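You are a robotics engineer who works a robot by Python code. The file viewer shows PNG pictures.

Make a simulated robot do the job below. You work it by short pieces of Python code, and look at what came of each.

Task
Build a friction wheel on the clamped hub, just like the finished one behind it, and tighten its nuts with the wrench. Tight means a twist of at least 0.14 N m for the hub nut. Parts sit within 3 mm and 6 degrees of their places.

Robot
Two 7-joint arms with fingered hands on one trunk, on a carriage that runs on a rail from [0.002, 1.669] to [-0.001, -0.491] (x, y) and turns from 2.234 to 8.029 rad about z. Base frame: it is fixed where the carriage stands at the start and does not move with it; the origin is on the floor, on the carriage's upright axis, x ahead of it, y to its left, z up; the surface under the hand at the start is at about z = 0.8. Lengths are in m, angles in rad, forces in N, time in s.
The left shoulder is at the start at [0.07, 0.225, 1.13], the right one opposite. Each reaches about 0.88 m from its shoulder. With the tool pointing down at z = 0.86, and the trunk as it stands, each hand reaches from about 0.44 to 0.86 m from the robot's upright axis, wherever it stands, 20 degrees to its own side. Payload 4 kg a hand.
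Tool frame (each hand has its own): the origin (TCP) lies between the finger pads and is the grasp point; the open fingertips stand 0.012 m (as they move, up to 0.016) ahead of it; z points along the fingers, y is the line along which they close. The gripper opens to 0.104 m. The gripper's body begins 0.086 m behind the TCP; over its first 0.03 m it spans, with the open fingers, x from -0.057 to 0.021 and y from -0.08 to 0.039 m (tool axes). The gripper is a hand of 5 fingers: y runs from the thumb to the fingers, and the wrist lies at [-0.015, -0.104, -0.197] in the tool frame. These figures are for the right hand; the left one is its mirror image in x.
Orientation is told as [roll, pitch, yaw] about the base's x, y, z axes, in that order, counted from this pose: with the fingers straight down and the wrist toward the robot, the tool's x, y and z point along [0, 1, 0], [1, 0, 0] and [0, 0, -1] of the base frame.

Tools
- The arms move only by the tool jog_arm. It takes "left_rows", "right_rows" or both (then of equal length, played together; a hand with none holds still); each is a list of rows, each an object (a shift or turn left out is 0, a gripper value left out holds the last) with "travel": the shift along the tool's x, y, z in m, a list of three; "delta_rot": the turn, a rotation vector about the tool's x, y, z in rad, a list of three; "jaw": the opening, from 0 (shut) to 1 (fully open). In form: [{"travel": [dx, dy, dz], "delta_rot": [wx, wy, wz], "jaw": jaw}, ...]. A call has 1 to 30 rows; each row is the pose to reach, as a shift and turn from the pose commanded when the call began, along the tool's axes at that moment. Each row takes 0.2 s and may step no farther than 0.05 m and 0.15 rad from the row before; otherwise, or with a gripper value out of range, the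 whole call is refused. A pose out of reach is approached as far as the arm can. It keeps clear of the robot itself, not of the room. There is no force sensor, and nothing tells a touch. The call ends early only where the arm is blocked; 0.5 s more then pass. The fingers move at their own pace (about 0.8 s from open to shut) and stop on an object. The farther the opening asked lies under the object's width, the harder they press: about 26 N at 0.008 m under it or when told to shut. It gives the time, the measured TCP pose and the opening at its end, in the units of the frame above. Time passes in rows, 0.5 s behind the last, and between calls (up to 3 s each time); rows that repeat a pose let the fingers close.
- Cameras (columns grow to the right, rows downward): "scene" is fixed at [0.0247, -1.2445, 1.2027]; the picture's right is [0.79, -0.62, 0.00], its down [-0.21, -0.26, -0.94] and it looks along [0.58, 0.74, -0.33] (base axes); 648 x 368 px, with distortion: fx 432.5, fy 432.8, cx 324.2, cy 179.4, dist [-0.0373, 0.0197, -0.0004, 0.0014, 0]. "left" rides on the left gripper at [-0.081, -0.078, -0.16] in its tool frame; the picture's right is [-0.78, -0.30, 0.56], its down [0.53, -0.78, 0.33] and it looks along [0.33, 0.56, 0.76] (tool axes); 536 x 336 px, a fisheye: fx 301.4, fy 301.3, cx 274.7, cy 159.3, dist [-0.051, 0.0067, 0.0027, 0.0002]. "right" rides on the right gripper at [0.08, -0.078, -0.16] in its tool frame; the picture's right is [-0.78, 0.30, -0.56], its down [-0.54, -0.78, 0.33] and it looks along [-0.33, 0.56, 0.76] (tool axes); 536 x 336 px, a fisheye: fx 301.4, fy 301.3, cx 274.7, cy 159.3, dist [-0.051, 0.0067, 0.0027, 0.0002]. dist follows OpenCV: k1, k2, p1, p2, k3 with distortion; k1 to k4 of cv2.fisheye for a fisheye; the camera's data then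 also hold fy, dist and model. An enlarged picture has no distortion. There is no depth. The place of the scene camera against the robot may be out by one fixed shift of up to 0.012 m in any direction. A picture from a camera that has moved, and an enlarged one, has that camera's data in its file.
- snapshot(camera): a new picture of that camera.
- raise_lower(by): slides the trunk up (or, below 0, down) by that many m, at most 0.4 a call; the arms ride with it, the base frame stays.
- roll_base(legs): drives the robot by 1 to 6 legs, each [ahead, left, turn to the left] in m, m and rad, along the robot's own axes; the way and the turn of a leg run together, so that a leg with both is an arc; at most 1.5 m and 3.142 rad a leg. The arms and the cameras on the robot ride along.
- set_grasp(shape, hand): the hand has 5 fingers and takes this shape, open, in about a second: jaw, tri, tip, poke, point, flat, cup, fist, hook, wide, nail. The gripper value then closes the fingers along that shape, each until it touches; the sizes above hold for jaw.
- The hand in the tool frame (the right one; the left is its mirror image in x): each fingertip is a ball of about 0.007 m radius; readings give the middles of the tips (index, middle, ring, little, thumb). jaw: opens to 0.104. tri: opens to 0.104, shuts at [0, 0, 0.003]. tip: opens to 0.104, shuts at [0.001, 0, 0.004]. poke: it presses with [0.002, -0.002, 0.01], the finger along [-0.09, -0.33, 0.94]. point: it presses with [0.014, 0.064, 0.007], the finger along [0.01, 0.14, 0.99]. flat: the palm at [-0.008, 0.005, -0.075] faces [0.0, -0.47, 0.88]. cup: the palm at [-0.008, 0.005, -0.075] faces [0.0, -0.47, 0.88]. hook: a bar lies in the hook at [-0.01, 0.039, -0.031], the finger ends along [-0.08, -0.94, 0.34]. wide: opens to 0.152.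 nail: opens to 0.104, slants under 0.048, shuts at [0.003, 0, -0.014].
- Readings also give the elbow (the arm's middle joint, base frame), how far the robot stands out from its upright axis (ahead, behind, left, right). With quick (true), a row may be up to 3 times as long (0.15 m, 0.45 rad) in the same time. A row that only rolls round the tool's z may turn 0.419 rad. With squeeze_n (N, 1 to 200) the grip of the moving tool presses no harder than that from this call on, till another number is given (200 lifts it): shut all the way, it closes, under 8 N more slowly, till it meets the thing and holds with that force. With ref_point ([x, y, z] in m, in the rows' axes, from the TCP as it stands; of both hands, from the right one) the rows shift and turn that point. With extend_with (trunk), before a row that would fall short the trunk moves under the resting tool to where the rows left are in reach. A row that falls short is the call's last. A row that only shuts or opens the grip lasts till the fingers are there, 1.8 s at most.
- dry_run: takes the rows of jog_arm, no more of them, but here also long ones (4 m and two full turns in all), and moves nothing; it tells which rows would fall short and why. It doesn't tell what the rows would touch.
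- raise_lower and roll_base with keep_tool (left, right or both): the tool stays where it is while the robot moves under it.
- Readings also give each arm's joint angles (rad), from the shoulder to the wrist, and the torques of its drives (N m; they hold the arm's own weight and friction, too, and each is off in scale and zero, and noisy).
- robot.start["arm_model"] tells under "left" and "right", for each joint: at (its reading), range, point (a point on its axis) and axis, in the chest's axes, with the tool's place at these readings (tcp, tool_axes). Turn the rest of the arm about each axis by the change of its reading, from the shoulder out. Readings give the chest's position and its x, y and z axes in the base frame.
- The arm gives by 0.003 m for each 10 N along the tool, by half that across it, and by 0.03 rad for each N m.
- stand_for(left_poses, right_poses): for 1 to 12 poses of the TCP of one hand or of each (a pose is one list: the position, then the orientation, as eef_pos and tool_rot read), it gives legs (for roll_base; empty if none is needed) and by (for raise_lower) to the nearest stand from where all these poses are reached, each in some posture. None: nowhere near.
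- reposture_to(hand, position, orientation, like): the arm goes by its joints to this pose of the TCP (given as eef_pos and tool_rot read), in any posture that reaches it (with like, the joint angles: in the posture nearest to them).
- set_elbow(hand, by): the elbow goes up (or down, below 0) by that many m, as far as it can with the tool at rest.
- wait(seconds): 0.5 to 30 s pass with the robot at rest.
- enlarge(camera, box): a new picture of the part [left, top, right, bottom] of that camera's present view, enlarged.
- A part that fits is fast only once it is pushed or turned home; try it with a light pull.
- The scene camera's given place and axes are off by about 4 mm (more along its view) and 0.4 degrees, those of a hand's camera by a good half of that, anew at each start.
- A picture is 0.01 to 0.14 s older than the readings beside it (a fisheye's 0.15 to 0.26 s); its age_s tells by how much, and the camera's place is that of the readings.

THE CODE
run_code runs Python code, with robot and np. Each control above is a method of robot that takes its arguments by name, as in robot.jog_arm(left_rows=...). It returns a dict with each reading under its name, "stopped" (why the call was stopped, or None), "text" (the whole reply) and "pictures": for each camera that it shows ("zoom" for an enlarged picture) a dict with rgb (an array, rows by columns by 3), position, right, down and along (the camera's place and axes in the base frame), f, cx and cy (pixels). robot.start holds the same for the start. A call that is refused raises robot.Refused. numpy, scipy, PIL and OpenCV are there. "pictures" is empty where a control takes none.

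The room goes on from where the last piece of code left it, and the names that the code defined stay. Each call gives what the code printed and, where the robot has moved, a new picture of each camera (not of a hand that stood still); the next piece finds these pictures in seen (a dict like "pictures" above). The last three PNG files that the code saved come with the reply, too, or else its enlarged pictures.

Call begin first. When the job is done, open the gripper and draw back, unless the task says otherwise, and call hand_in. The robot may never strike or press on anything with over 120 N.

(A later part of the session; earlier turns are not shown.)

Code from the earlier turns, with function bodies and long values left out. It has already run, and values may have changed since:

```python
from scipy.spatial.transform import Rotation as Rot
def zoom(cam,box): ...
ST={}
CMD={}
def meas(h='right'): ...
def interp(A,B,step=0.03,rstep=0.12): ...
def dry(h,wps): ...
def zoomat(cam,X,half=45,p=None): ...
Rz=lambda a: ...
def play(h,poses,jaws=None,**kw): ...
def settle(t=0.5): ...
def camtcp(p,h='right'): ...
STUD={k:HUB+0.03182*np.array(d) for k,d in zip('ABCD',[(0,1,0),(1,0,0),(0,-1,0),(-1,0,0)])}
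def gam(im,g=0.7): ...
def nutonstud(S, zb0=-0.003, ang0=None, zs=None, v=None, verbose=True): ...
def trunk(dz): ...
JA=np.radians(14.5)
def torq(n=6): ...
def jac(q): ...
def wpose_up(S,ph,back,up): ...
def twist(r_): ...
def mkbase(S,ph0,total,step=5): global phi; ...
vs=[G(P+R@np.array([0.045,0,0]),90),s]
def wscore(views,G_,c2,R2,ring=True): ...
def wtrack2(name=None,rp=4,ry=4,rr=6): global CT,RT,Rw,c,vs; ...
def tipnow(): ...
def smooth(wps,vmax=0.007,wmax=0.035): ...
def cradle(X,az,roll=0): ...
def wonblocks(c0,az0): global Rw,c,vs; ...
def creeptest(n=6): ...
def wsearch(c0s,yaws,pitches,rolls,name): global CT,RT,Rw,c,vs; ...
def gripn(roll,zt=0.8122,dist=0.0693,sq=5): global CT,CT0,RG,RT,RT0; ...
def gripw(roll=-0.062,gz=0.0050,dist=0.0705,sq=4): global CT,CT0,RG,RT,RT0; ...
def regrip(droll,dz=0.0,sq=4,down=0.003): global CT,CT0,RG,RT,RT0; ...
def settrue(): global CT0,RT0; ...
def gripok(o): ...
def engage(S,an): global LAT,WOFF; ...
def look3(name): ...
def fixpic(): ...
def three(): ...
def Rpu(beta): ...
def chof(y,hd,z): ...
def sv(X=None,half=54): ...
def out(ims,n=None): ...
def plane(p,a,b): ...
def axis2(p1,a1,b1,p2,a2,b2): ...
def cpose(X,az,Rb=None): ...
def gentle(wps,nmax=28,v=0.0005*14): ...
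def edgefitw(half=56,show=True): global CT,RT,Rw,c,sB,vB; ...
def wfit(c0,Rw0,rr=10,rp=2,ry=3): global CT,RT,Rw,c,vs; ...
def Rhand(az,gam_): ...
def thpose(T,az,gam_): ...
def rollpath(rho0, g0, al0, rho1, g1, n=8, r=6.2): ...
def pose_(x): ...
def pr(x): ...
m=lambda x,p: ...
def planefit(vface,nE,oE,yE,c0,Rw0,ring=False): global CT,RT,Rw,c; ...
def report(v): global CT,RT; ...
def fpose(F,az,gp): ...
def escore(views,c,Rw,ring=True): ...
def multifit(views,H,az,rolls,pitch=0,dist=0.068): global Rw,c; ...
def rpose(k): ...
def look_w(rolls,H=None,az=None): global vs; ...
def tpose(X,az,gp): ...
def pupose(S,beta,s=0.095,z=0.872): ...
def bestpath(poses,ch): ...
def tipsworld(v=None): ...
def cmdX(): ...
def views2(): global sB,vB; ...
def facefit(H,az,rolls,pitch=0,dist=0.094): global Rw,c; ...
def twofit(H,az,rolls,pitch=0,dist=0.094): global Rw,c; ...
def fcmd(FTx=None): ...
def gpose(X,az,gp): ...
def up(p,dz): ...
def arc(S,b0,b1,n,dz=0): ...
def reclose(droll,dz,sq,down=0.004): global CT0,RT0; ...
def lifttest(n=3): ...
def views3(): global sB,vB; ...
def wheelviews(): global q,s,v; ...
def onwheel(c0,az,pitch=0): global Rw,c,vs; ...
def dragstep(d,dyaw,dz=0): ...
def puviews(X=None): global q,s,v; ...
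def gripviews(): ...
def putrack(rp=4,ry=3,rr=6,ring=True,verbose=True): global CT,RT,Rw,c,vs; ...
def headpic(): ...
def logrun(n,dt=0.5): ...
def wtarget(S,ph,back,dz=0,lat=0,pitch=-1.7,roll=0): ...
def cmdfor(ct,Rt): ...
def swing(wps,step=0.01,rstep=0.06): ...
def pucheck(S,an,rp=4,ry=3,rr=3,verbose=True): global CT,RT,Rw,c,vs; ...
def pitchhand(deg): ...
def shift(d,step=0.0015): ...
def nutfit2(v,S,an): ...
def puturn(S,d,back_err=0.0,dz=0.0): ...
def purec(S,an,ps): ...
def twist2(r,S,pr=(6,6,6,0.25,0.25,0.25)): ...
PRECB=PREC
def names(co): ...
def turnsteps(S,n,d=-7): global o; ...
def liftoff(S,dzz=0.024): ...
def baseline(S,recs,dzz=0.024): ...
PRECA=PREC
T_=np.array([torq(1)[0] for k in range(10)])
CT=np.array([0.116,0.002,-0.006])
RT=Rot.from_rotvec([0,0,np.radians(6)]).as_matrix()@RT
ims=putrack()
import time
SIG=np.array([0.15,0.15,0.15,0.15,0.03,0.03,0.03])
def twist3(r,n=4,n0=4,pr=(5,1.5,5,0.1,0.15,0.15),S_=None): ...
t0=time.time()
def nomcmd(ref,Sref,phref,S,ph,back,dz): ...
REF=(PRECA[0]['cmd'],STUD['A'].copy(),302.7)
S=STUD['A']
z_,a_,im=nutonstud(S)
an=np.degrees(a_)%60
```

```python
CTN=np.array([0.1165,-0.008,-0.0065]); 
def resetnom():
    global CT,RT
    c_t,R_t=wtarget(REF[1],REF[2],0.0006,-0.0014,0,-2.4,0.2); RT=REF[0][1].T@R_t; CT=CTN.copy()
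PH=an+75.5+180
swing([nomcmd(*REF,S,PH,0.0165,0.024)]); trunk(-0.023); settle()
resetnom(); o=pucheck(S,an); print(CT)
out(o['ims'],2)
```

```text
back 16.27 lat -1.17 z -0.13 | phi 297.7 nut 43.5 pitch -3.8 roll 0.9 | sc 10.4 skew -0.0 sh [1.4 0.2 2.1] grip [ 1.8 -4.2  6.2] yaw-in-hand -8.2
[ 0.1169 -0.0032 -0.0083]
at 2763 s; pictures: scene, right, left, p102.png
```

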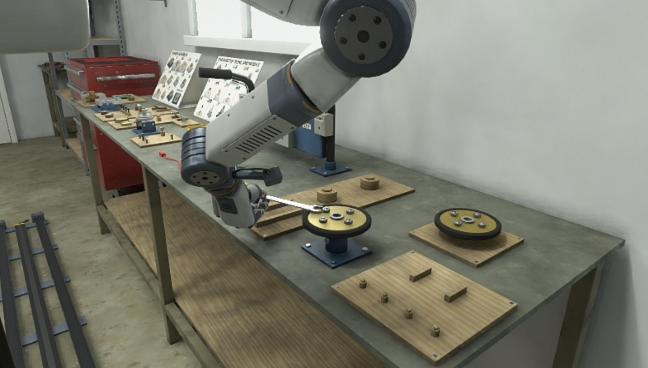

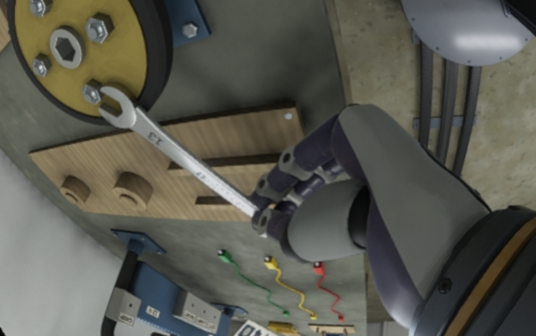

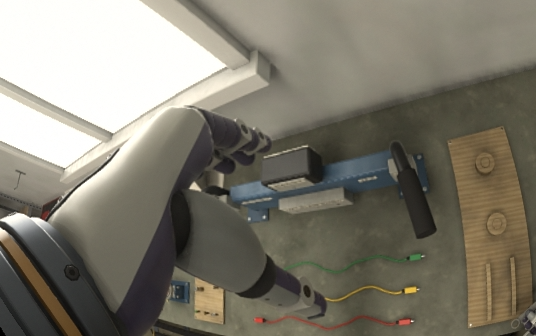

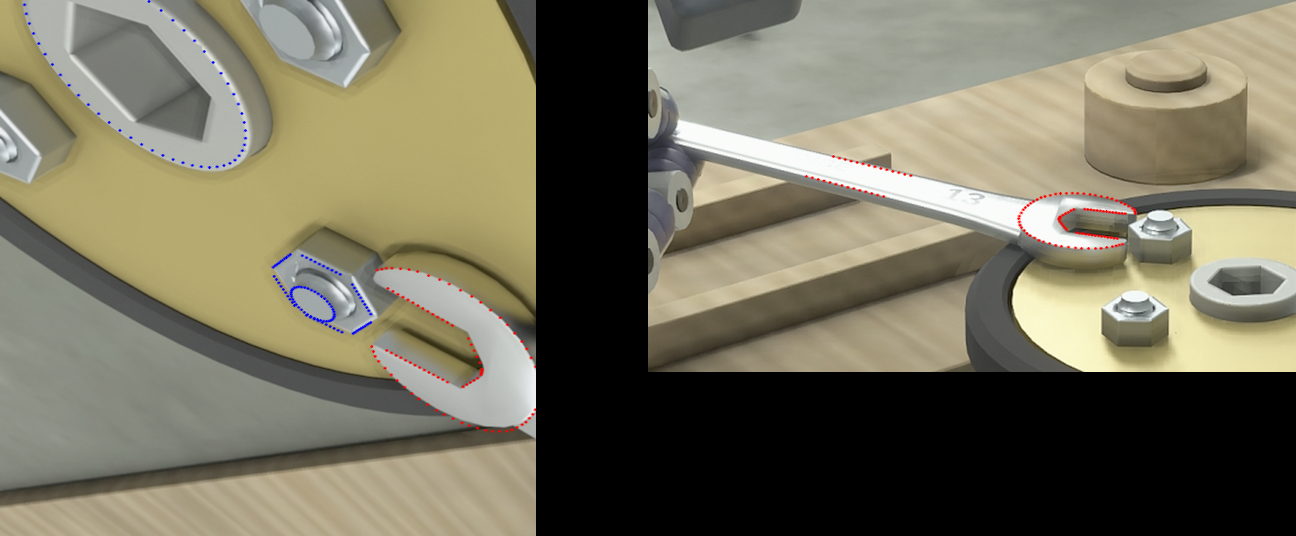

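```python
def slidein(S,an):
    global o
    dzz=float(np.clip(np.radians(o['pitch']+2.6)*0.116,-0.002,0.001))
    shift(-o['jl']*o['lat']*0.7+o['ja']*(o['back']-0.0095)+np.array([0,0,dzz/2])); o=pucheck(S,an,rp=2,ry=2)
    if o['back']>0.0112 or abs(o['lat'])>0.0015 or o['z']>0.002: print('CHECK'); return False
    shift(-o['jl']*o['lat']*0.5+o['ja']*(o['back']-0.0010)+np.array([0,0,dzz/2])); o=pucheck(S,an,rp=2,ry=2)
    return o['back']<0.0025 and o['z']<0.001
print(slidein(S,an))
out(o['ims'],2)
```

```text
back 8.66 lat -1.54 z -0.41 | phi 297.4 nut 43.5 pitch -3.1 roll 2.0 | sc 10.1 skew 0.1 sh [1.1 0.6 1.8] grip [ 2.5 -3.2  8.1] yaw-in-hand -8.6
CHECK
False
at 2766 s; pictures: scene, right, p103.png
```

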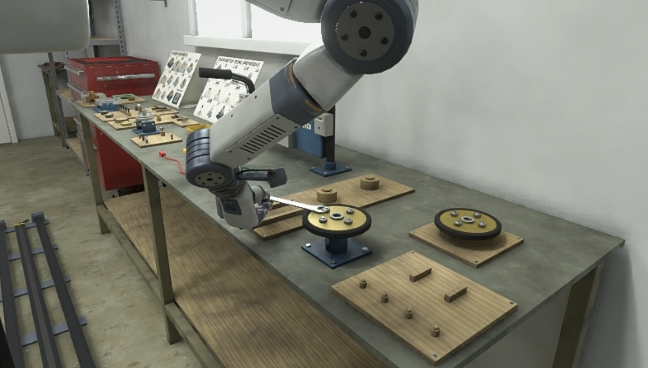

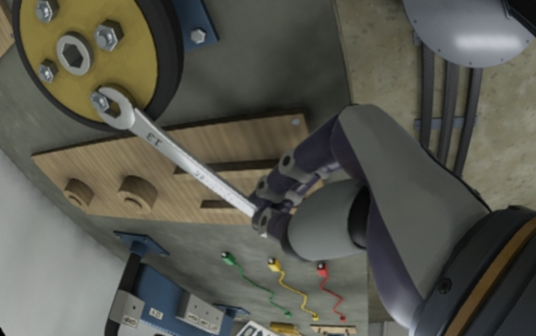

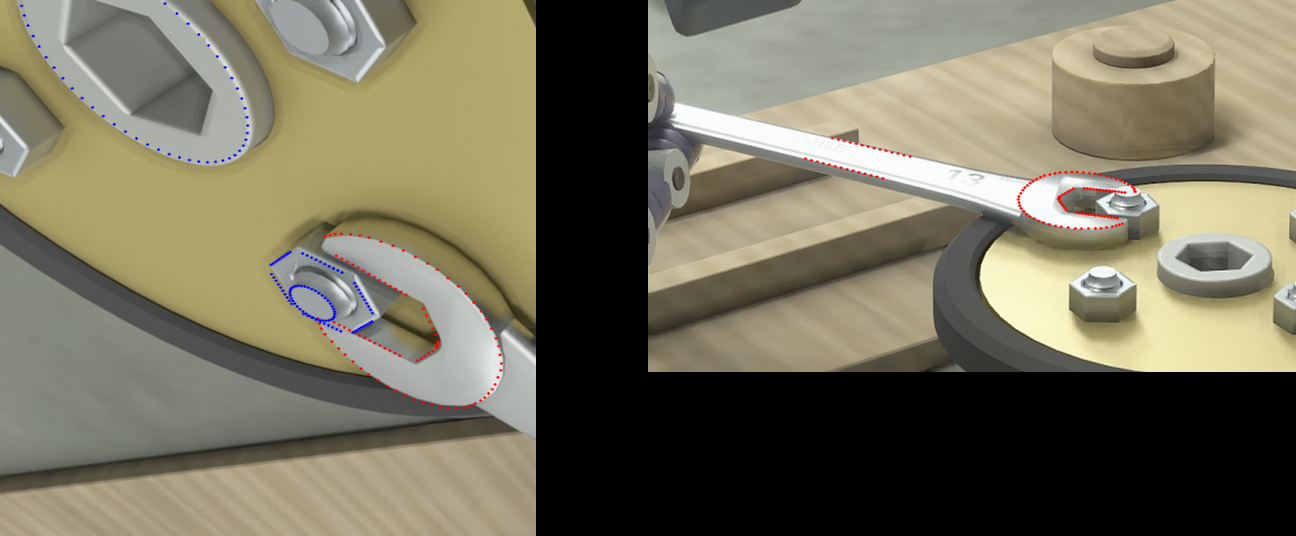

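```python
shift(-o['jl']*o['lat']*0.5+o['ja']*(o['back']-0.0012)+np.array([0,0,-0.001])); o=pucheck(S,an,rp=2,ry=2)
def arcpose(piv,P,R,d):
    Q=Rz(np.radians(d)); return piv+Q@(P-piv),Q@R
def probe(S,n=16,span=4.0,extra=3.0):
    # jaw must be bearing on the nut; turns it on by span+extra degrees
    P,R=CMD['right']; Pc,_=camtcp(vs[0]); piv=P+(S-Pc); ds=-span*np.arange(1,n+1)/n
    def run():
        T=[];Qs=[]
        for d in ds:
            r=play('right',[arcpose(piv,P,R,d)]); T.append(r['right_joint torques']); Qs.append(r['right_joint angles'])
        return np.array(T),np.array(Qs)
    T1,Q1=run(); play('right',[arcpose(piv,P,R,d) for d in np.linspace(-span,-span-extra,3)[1:]]); settle()
    play('right',[arcpose(piv,P,R,d) for d in np.r_[np.linspace(-span-extra,1.0,7)[1:],1.0,0.0]])
    T0,Q0=run()
    play('right',[arcpose(piv,P,R,d) for d in np.linspace(-span,-span-extra,3)[1:]]); settle()
    r=dict(tau=T1.mean(0),tau0=T0.mean(0),J=jac(Q1.mean(0)),cmd=arcpose(piv,P,R,ds.mean()),T1=T1,T0=T0,dq=(Q1-Q0).mean(0))
    T,s_,w_,res=twist3(r,n,n,S_=S); r['T']=T
    print('TWIST %.3f +- %.3f'%(T,s_),w_.round(2),'res',res.round(1),'dq',r['dq'].round(4),'dtau',(r['tau']-r['tau0']).round(2))
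    return r
def turn(S,d):
    global o
    puturn(S,d,np.clip(o['back']-0.0008,-0.001,0.001)); o=pucheck(S,(o['ph']+d+14.5-90+7)%60,rp=1.5,ry=2)
    return not(o['back']>0.003 or o['z']>0.001 or abs(o['lat'])>0.002 or not 0.001<o['grip'][2]<0.012)
LOG=[]
if o['back']<0.0025 and turn(S,-9):
    LOG.append(('A',o['ph'],probe(S))); o=pucheck(S,(o['ph']-7+14.5-90+7)%60,rp=1.5,ry=2)
out(o['ims'],2)
```

```text
back 3.13 lat -0.58 z -0.81 | phi 297.2 nut 43.5 pitch -2.8 roll 1.9 | sc 10.0 skew 0.1 sh [ 1.2 -0.2  1.5] grip [ 2.2 -3.6  7.1] yaw-in-hand -8.8
at 2768 s; pictures: scene, right, p104.png
```

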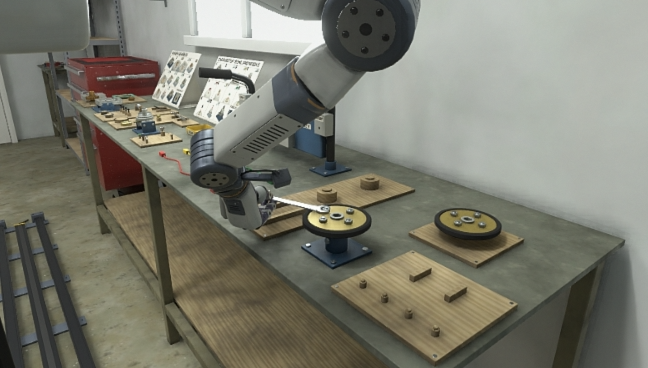

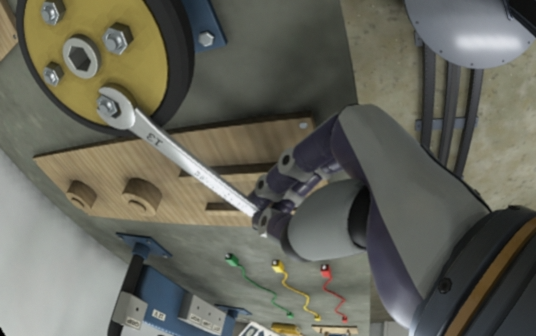

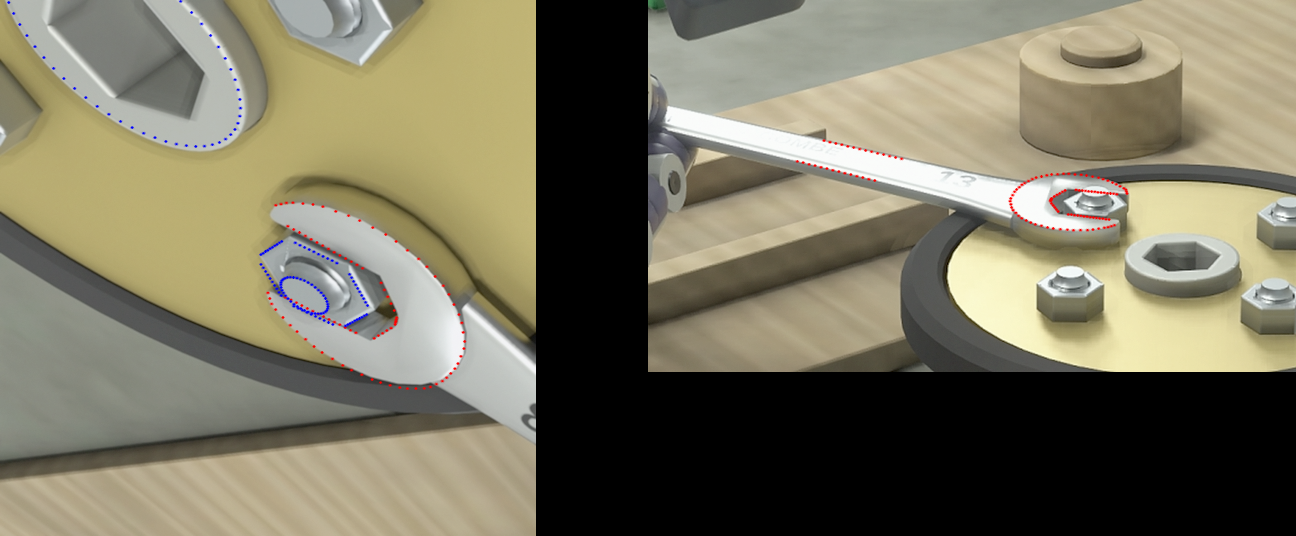

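```python
shift(o['ja']*0.002); o=pucheck(S,an,rp=2,ry=2)
if o['back']<0.0025 and turn(S,-9):
    LOG.append(('A',o['ph'],probe(S))); o=pucheck(S,(o['ph']-7+14.5-90+7)%60,rp=1.5,ry=2)
out(o['ims'],2)
```

```text
back 1.85 lat -0.34 z -1.02 | phi 296.6 nut 43.5 pitch -2.5 roll 1.9 | sc 10.1 skew 0.2 sh [1.2 0.  1.6] grip [ 2.5 -2.6  9.1] yaw-in-hand -9.6
back 0.48 lat 0.13 z -1.36 | phi 287.7 nut 39.1 pitch -1.8 roll -0.1 | sc 10.0 skew 0.4 sh [ 2.  -1.2  2.4] grip [ 2.6 -1.8 10. ] yaw-in-hand -9.5
TWIST 0.239 +- 0.039 [ 0.43 -0.    1.75  0.21  0.02 -0.02] res [-0.2  0.5  1.2  0.5  0.5  0.2 -0.3] dq [ 0.0048 -0.0002 -0.0089 -0.0002 -0.0018  0.0024  0.0048] dtau [ 0.96  0.17  0.68 -0.59 -0.3  -0.26 -0.  ]
Traceback (most recent call last):
  File "code346", line 3, in <module>
    LOG.append(('A',o['ph'],probe(S))); o=pucheck(S,(o['ph']-7+14.5-90+7)%60,rp=1.5,ry=2)
                                          ~~~~~~~^^^^^^^^^^^^^^^^^^^^^^^^^^^^^^^^^^^^^^^^
  File "code77", line 6, in G
    if cam=='right' and (not LOG or np.abs(LOG[-1]['position']-a['position']).max()>1e-5 ): LOG.append({k:b for k,b in a.items() if k not in('rgb','full')})
                                           ~~~~~~~^^^^^^^^^^^^
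TypeError: tuple indices must be integers or slices, not str
at 2791 s; pictures: scene, right, 5836_zoom.png, 5838_zoom.png, 5877_zoom.png
```

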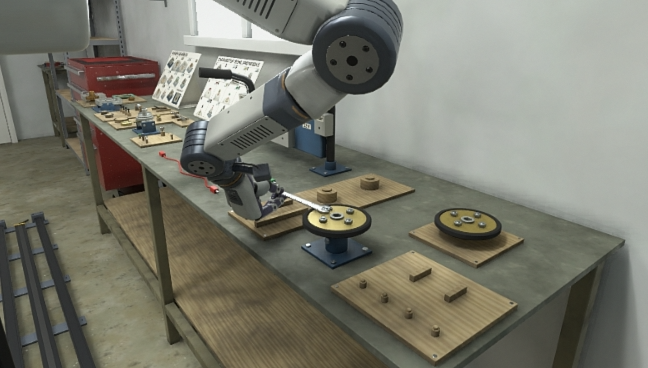

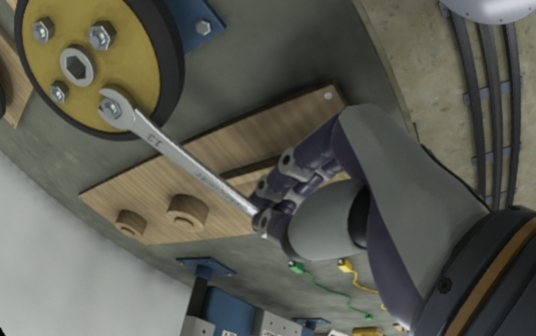

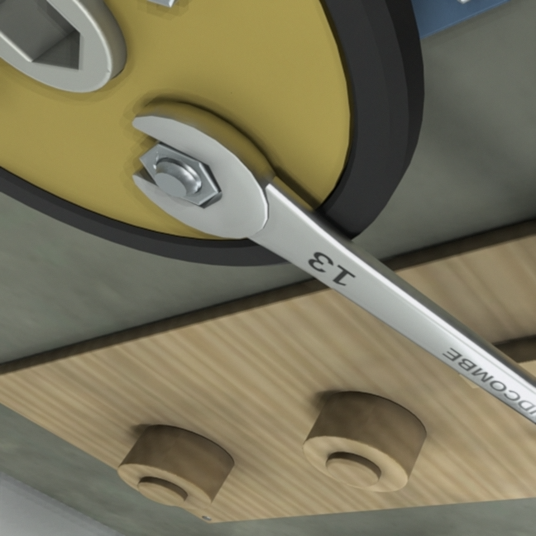

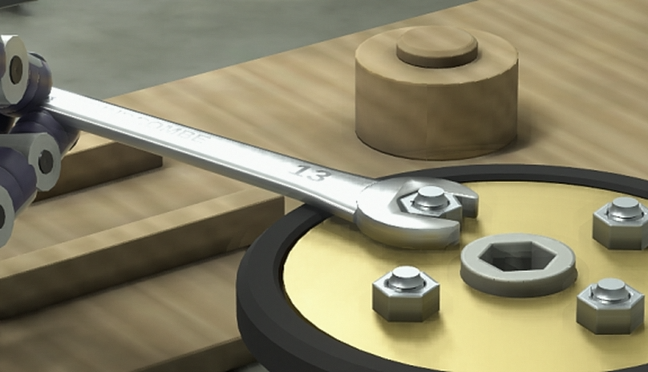

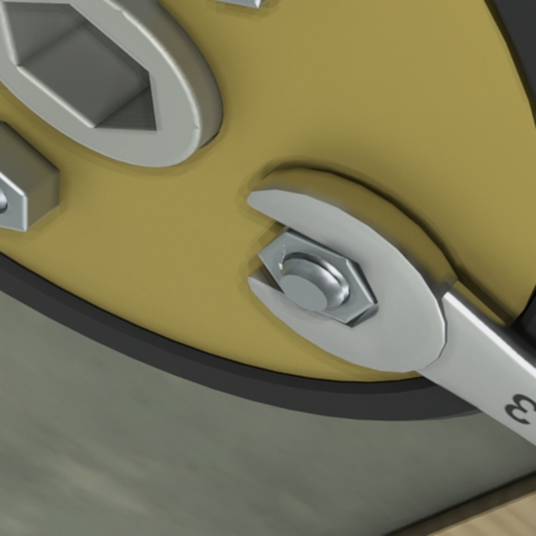

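```python
TW=[x for x in LOG if isinstance(x,tuple)]; LOG=[]
o=pucheck(S,(o['ph']-7+14.5-90+7)%60,rp=1.5,ry=2)
def steps(r,S):
    return np.array([twist3(dict(r,tau=a,tau0=b),1,1,S_=S)[0] for a,b in zip(r['T1'],r['T0'])]).round(2)
print(steps(TW[-1][2],S))
if o['back']<0.0025 and abs(o['lat'])<0.002:
    TW.append(('A',o['ph'],probe(S))); print(steps(TW[-1][2],S)); o=pucheck(S,(o['ph']-7+14.5-90+7)%60,rp=1.5,ry=2)
out(o['ims'],2)
```

```text
back 0.20 lat 0.19 z -1.43 | phi 280.2 nut 32.2 pitch -2.3 roll -1.0 | sc 9.9 skew 0.3 sh [ 1.1 -0.7  1.4] grip [ 2.5 -2.  10.4] yaw-in-hand -9.8
[ 0.24 -0.16  0.28  0.29  0.04 -0.06  0.27  0.41  0.55  0.33  0.44  0.19  0.01 -0.02  0.34  0.37]
TWIST 0.342 +- 0.044 [-1.75  0.48  2.68  0.18  0.05 -0.07] res [-1.   0.9  1.9  0.5  0.5  0.2 -0.3] dq [ 0.0103  0.001  -0.0132  0.0012 -0.0007  0.0001  0.0071] dtau [ 1.23 -0.89  0.87 -0.24 -0.5   0.14 -0.1 ]
[ 0.14  0.45  0.53  0.14  0.47  0.38  0.34 -0.04  0.23  0.32  0.27  0.65  0.15  0.54  0.29 -0.16]
back 1.12 lat 2.92 z 1.27 | phi 267.3 nut 24.7 pitch 3.5 roll 4.9 | sc 8.5 skew 0.7 sh [ 1.2 -0.7  1.6] grip [ 6.4  4.7 24.6] yaw-in-hand -16.4
at 2811 s; pictures: scene, right, p105.png
```

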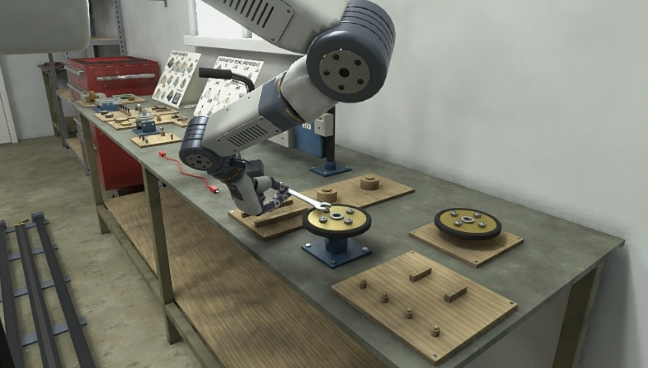

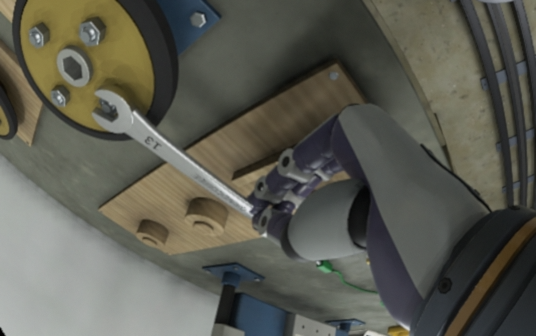

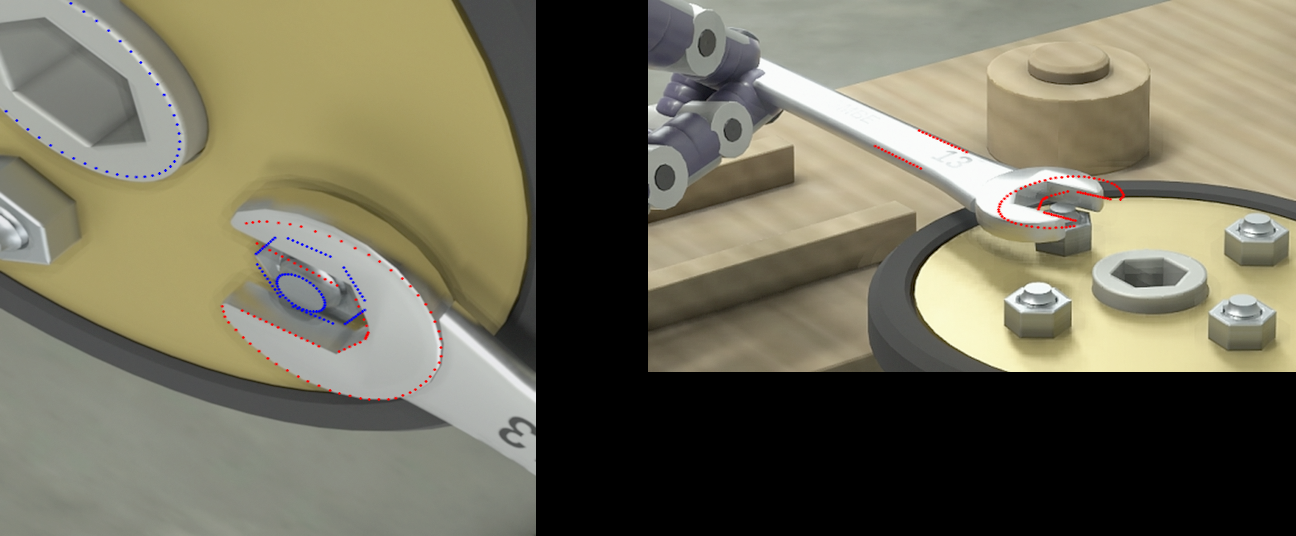

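```python
trunk(0.024); settle()
swing([nomcmd(*REF,S,285,0.020,0.026)])
ANG={}
for k in 'ABCD': z_,a_,im=nutonstud(STUD[k]); ANG[k]=np.degrees(a_)%60
resetnom(); ims=putrack(); print(CT)
S=STUD['D']; an=ANG['D']; PH=(an+75.5-300)%60+285; print(an,PH)
print(dry('right',[nomcmd(*REF,S,PH,0.0165,0.026),nomcmd(*REF,S,PH,0.0,0.026),nomcmd(*REF,S,PH-35,0.0,0.026),nomcmd(*REF,S,250,0.0,0.026)]))
out(ims+gripviews(),2)
```

```text
nut bottom -8.85 mm, angle 23.7, lateral -0.15, score 2.43
nut bottom -8.88 mm, angle 50.7, lateral -0.03, score 2.16
nut bottom -8.87 mm, angle 54.8, lateral -0.05, score 2.19
nut bottom -9.06 mm, angle 49.5, lateral 0.12, score 2.24
c [ 0.4701 -0.6419  0.9091] yaw -79.1 pitch(head up) -1.0 roll(+Y up) 4.8 skew -0.7 grip [ 2.5 -4.7  7.2] tips [[9.4, 2.0, 4.2], [-9.1, 3.3, 3.3], [-0.1, -4.9, 1.2]]
[ 0.1165 -0.0087 -0.014 ]
49.51573450961369 290.0157345096137
every row is in reach
right fingertips at the last pose, as now bent (base frame): [[0.492, -0.586, 0.903], [0.495, -0.569, 0.903], [0.433, -0.539, 0.921], [0.431, -0.526, 0.924], [0.493, -0.578, 0.91]]
at 2814 s; pictures: scene, right, left, p106.png
```

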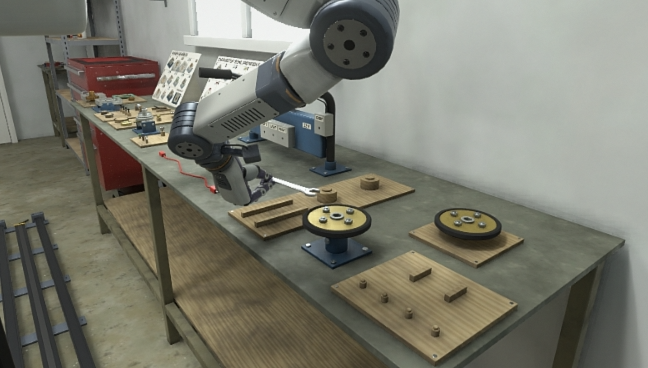

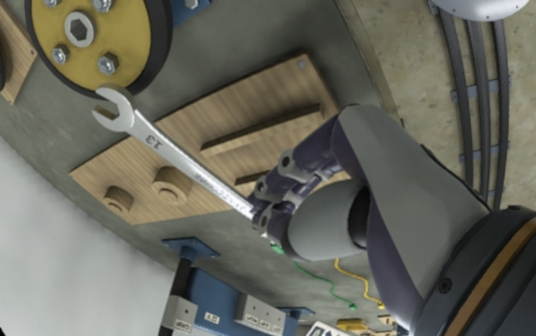

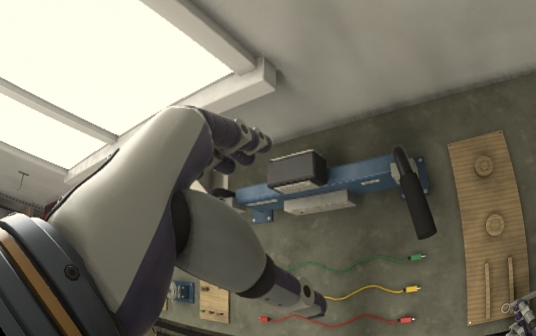

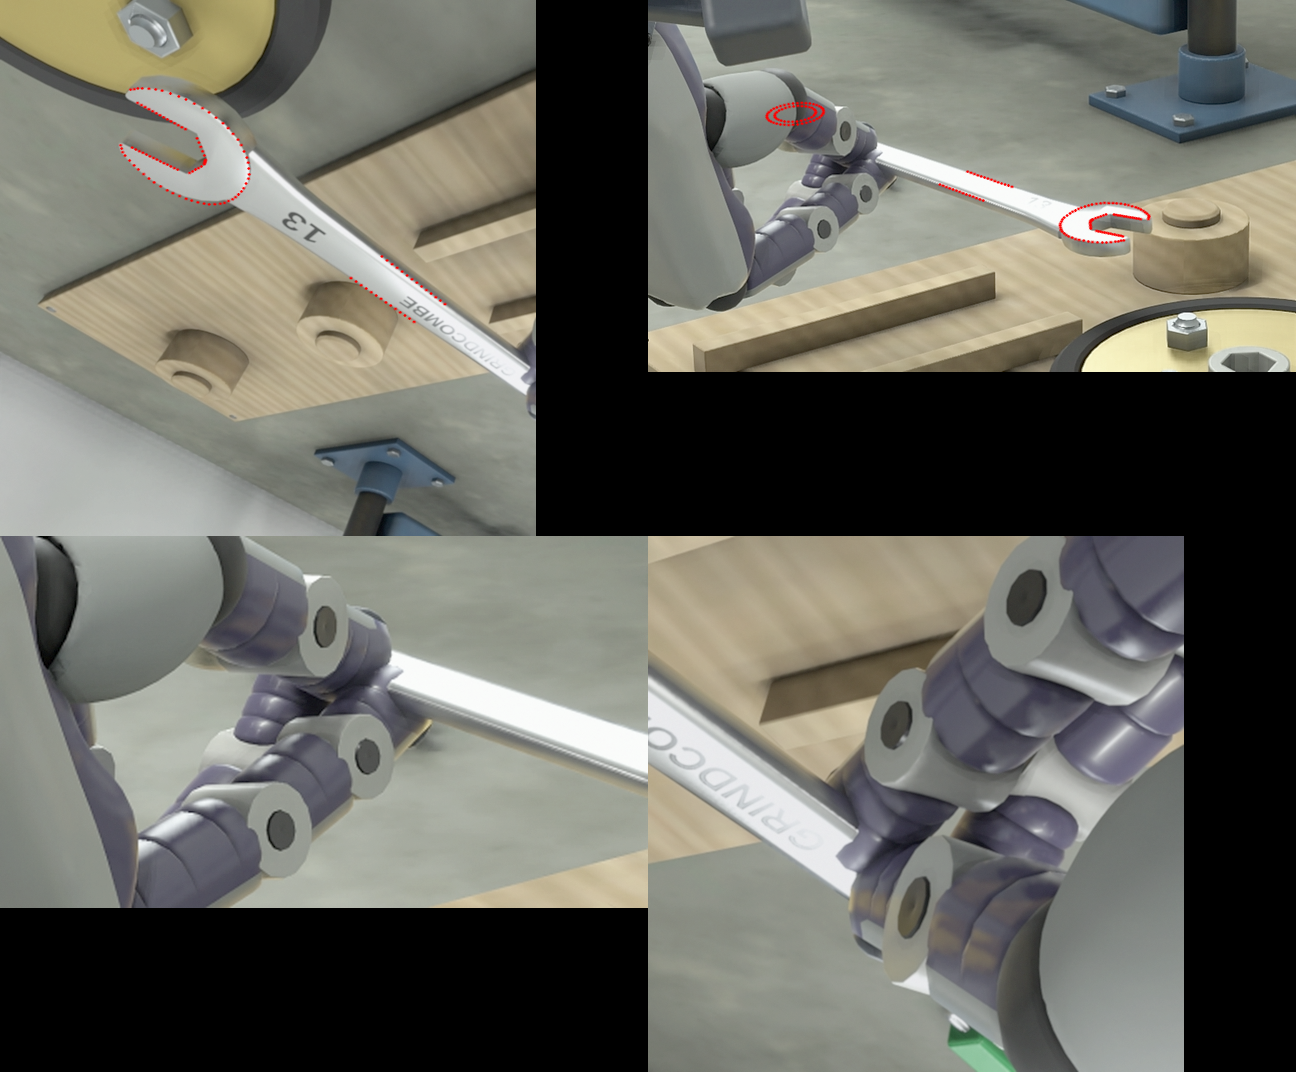

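```python
REF=(TW[-1][2]['cmd'],STUD['A'].copy(),278.2); CTN=np.array([0.1168,-0.008,-0.011])
PH=an+75.5+180; print(PH)
swing([nomcmd(*REF,S,PH,0.0175,0.026)]); 
resetnom(); o=pucheck(S,an); print(CT)
out(o['ims'],2)
```

```text
305.0157345096137
back 21.48 lat -6.32 z 31.61 | phi 302.5 nut 49.5 pitch -0.9 roll 5.2 | sc 10.2 skew -0.1 sh [ 1.3 -0.2  1.3] grip [ 2.9 -4.1  8.7] yaw-in-hand -12.3
[ 0.1166 -0.0085 -0.0142]
at 2817 s; pictures: scene, right, p107.png
```

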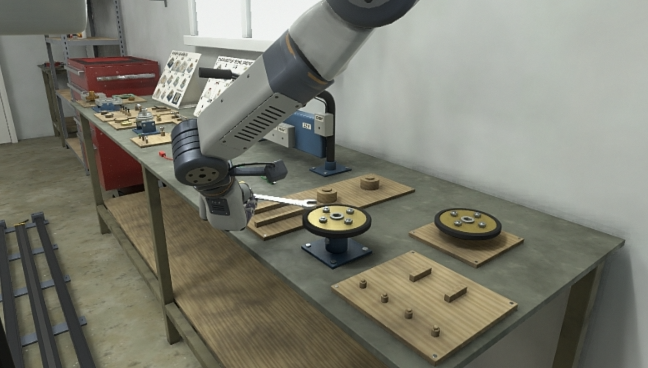

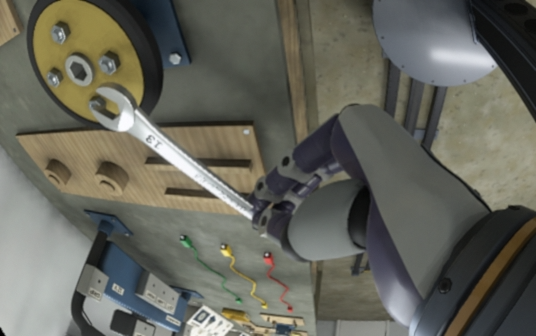

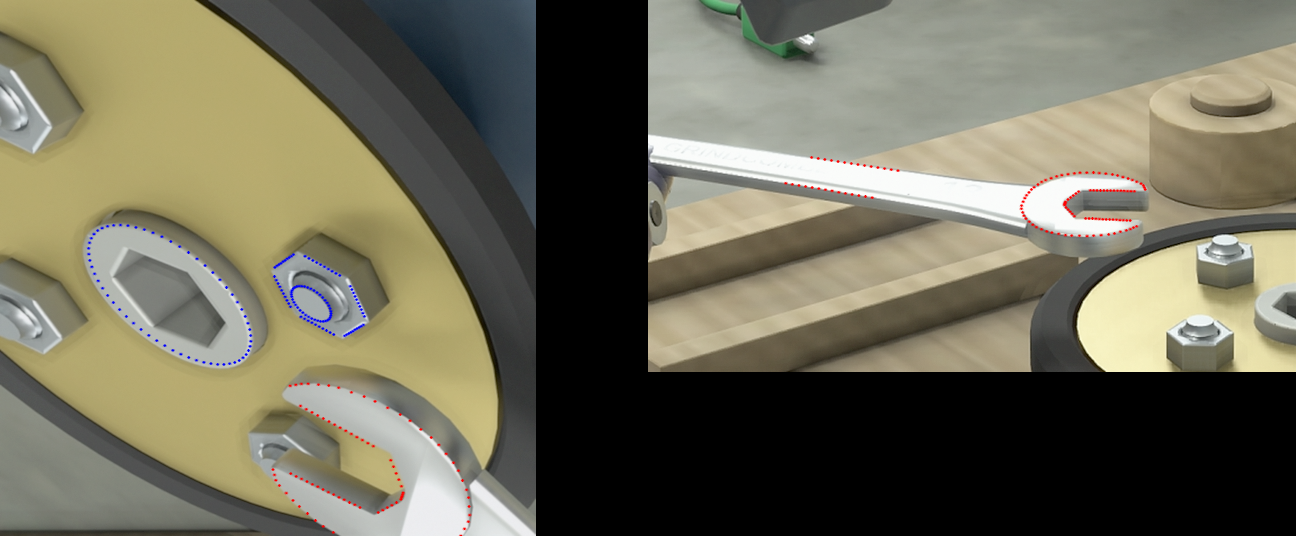

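```python
swing([cmdfor(*wtarget(S,PH,0.017,0.018,pitch=-3.0,roll=2))]); 
o=pucheck(S,an); print(CT)
out(o['ims'],2)
```

```text
back 16.88 lat -7.19 z 24.16 | phi 302.4 nut 49.5 pitch -0.2 roll 5.3 | sc 10.1 skew -0.0 sh [1.  0.5 1.3] grip [ 3.4 -4.1  9.7] yaw-in-hand -15.4
[ 0.1153 -0.0127 -0.0196]
at 2818 s; pictures: scene, right, p108.png
```

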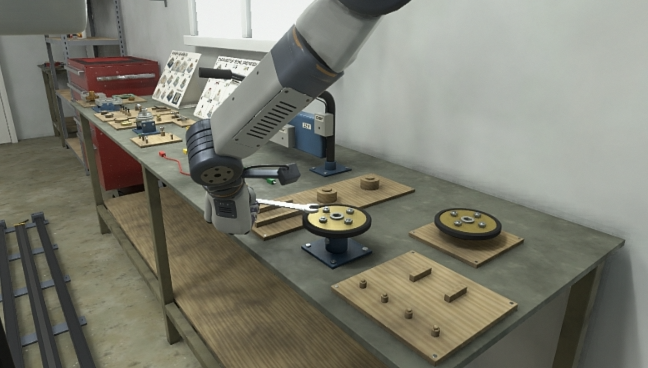

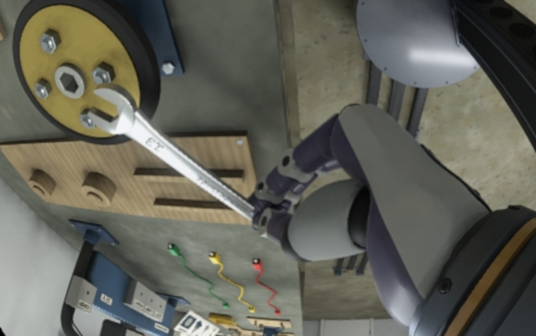

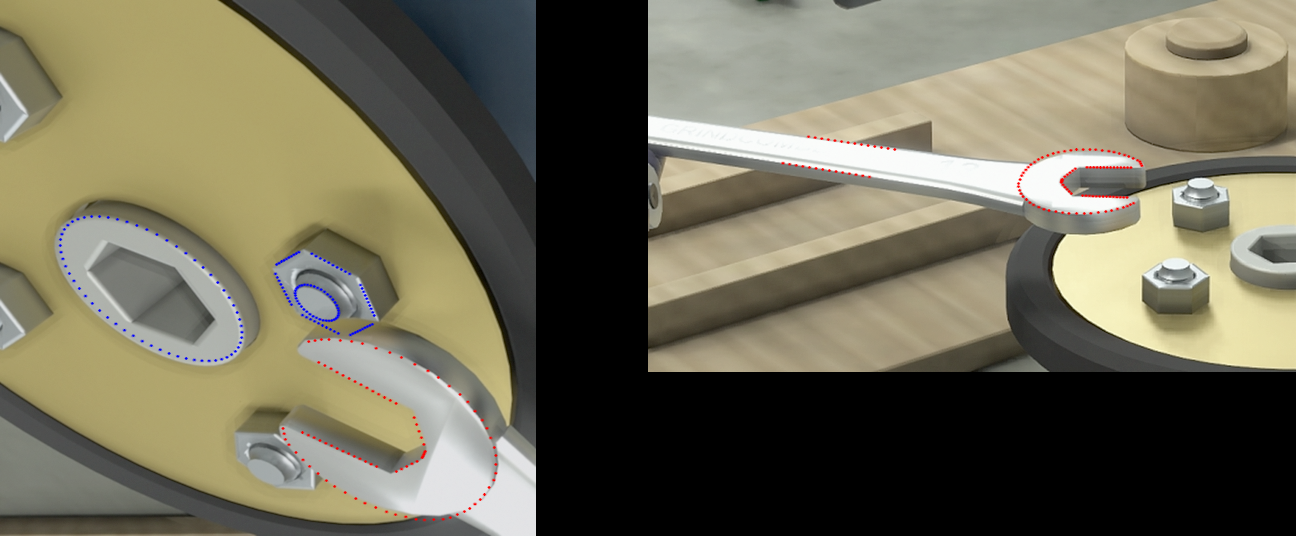

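```python
def mv(wps,step=0.01,rstep=0.06):
    pp=[];cur=CMD['right']
    for w_ in wps: pp+=interp(cur,w_,step,rstep); cur=w_
    play('right',pp)
def yawhand(deg):
    P,R=CMD['right']; g=P+R@np.array([0.004,-0.002,0.005]); Q=Rz(np.radians(deg)); return g+Q@(P-g),Q@R
mv([cmdfor(*wtarget(S,302.5,0.014,0.010,lat=0.0015,pitch=-2.5,roll=4)),cmdfor(*wtarget(S,302.5,0.014,-0.005,lat=0.0015,pitch=-4.5,roll=4))])
o=pucheck(S,an); ims=list(o['ims'])
if o['z']<0.002 and abs(o['lat'])<0.004:
    P,R=CMD['right']; mv([(P+o['ja']*(o['back']-0.005)-o['jl']*o['lat']*0.7,R)],step=0.003); o=pucheck(S,an); 
    if o['z']<0.002 and o['back']<0.009 and abs(o['lat'])<0.002:
        mv([yawhand(-7)],rstep=0.04); o=pucheck(S,an,ry=5)
out(ims+list(o['ims'])+gripviews(),2)
```

```text
back 16.35 lat -2.37 z 1.83 | phi 298.5 nut 49.5 pitch 0.1 roll 8.1 | sc 10.1 skew -0.5 sh [ 0.7 -0.3  0.5] grip [ 3.5 -2.7 12.8] yaw-in-hand -20.7
back 8.00 lat -5.96 z 3.84 | phi 301.1 nut 49.5 pitch -2.1 roll 10.0 | sc 7.1 skew 0.4 sh [0.6 1.4 1.7] grip [-2.9 -6.1  2.5] yaw-in-hand -17.5
at 2821 s; pictures: scene, right, p109.png
```

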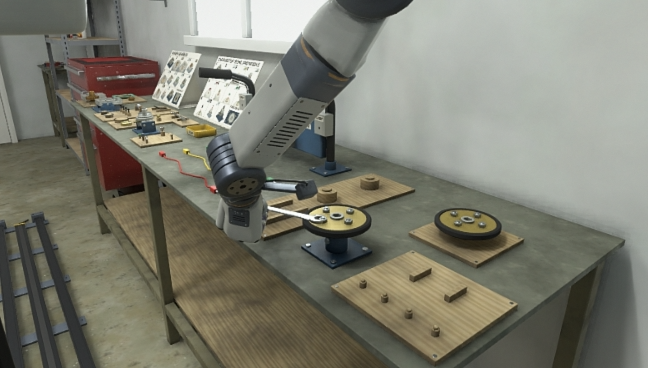

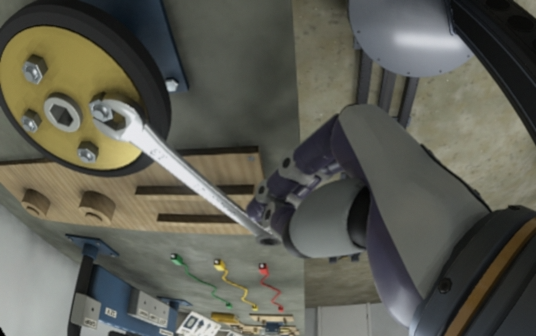

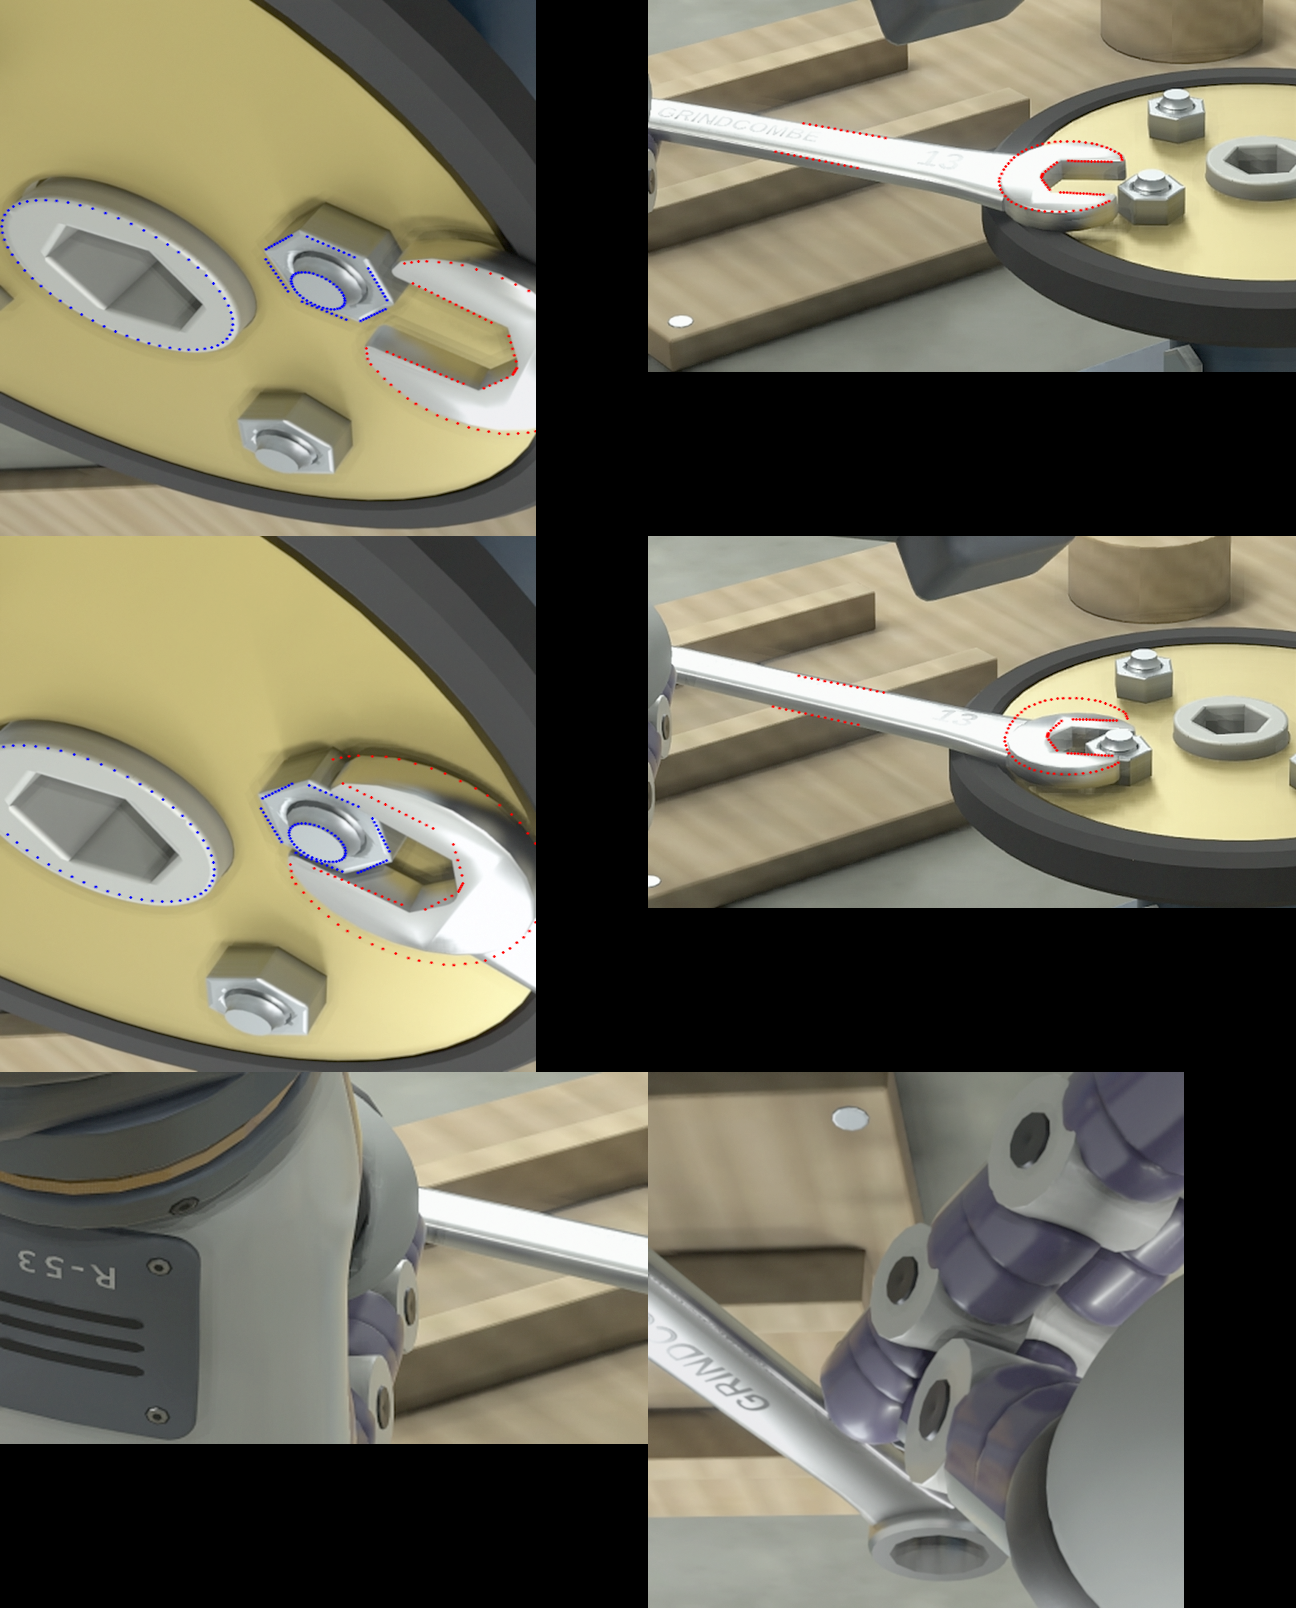

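```python
a1=robot.snapshot(camera='right'); a2=robot.snapshot(camera='scene')
print(a1['text'][:1500])
P,R=meas()
out([gam(zoomat('scene',S+np.array([-0.03,0.05,0]),80)['rgb']),gam(zoomat('scene',S,27)['rgb']),gam(zoom('right',[215,170,305,260])['rgb']),gam(zoom('right',[70,70,170,170])['rgb'])],2)
```

```text
taken
at 2821 s; pictures: p110.png
```

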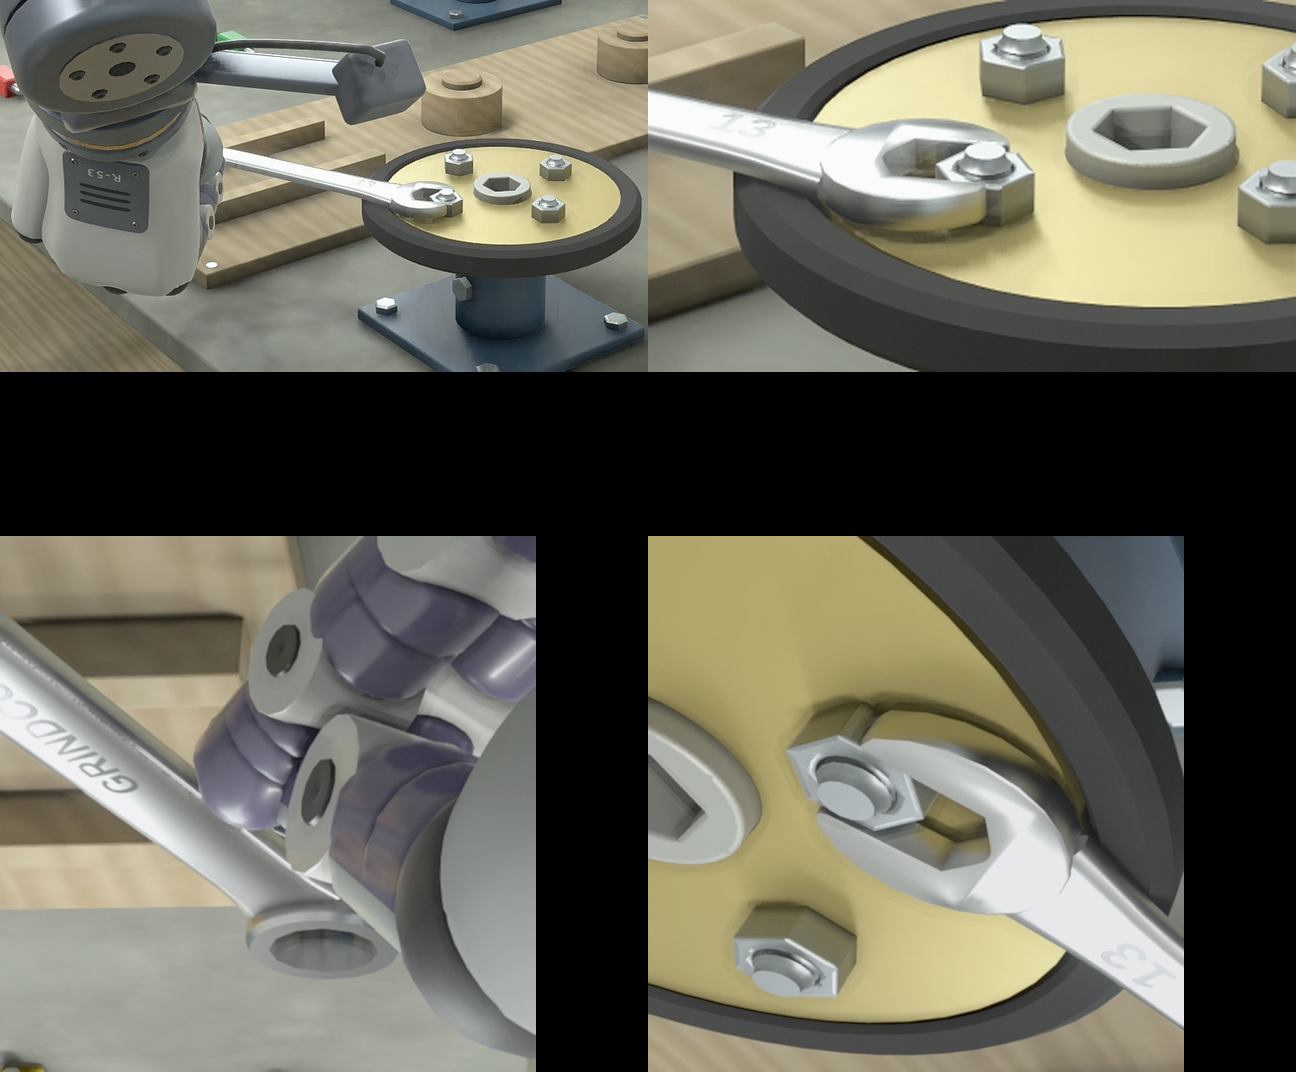

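```python
print(np.array(ST['right_fingertips']).round(4), ST.get('right_gripper',None), [k for k in ST if 'right' in k])
```

```text
[[ 0.0066 -0.0019  0.0018]
 [-0.0085  0.0008  0.0018]
 [-0.0247 -0.0039 -0.0661]
 [-0.0368 -0.0047 -0.071 ]
 [-0.0011  0.001   0.0004]] None ['right_eef_pos', 'right_tool_rot', 'right_opening', 'right_shape', 'right_fingertips', 'right_joint angles', 'right_joint torques', 'right_elbow', "right joints allow a turn about the tool's z of"]
at 2821 s; pictures: none, as the robot has not moved
```

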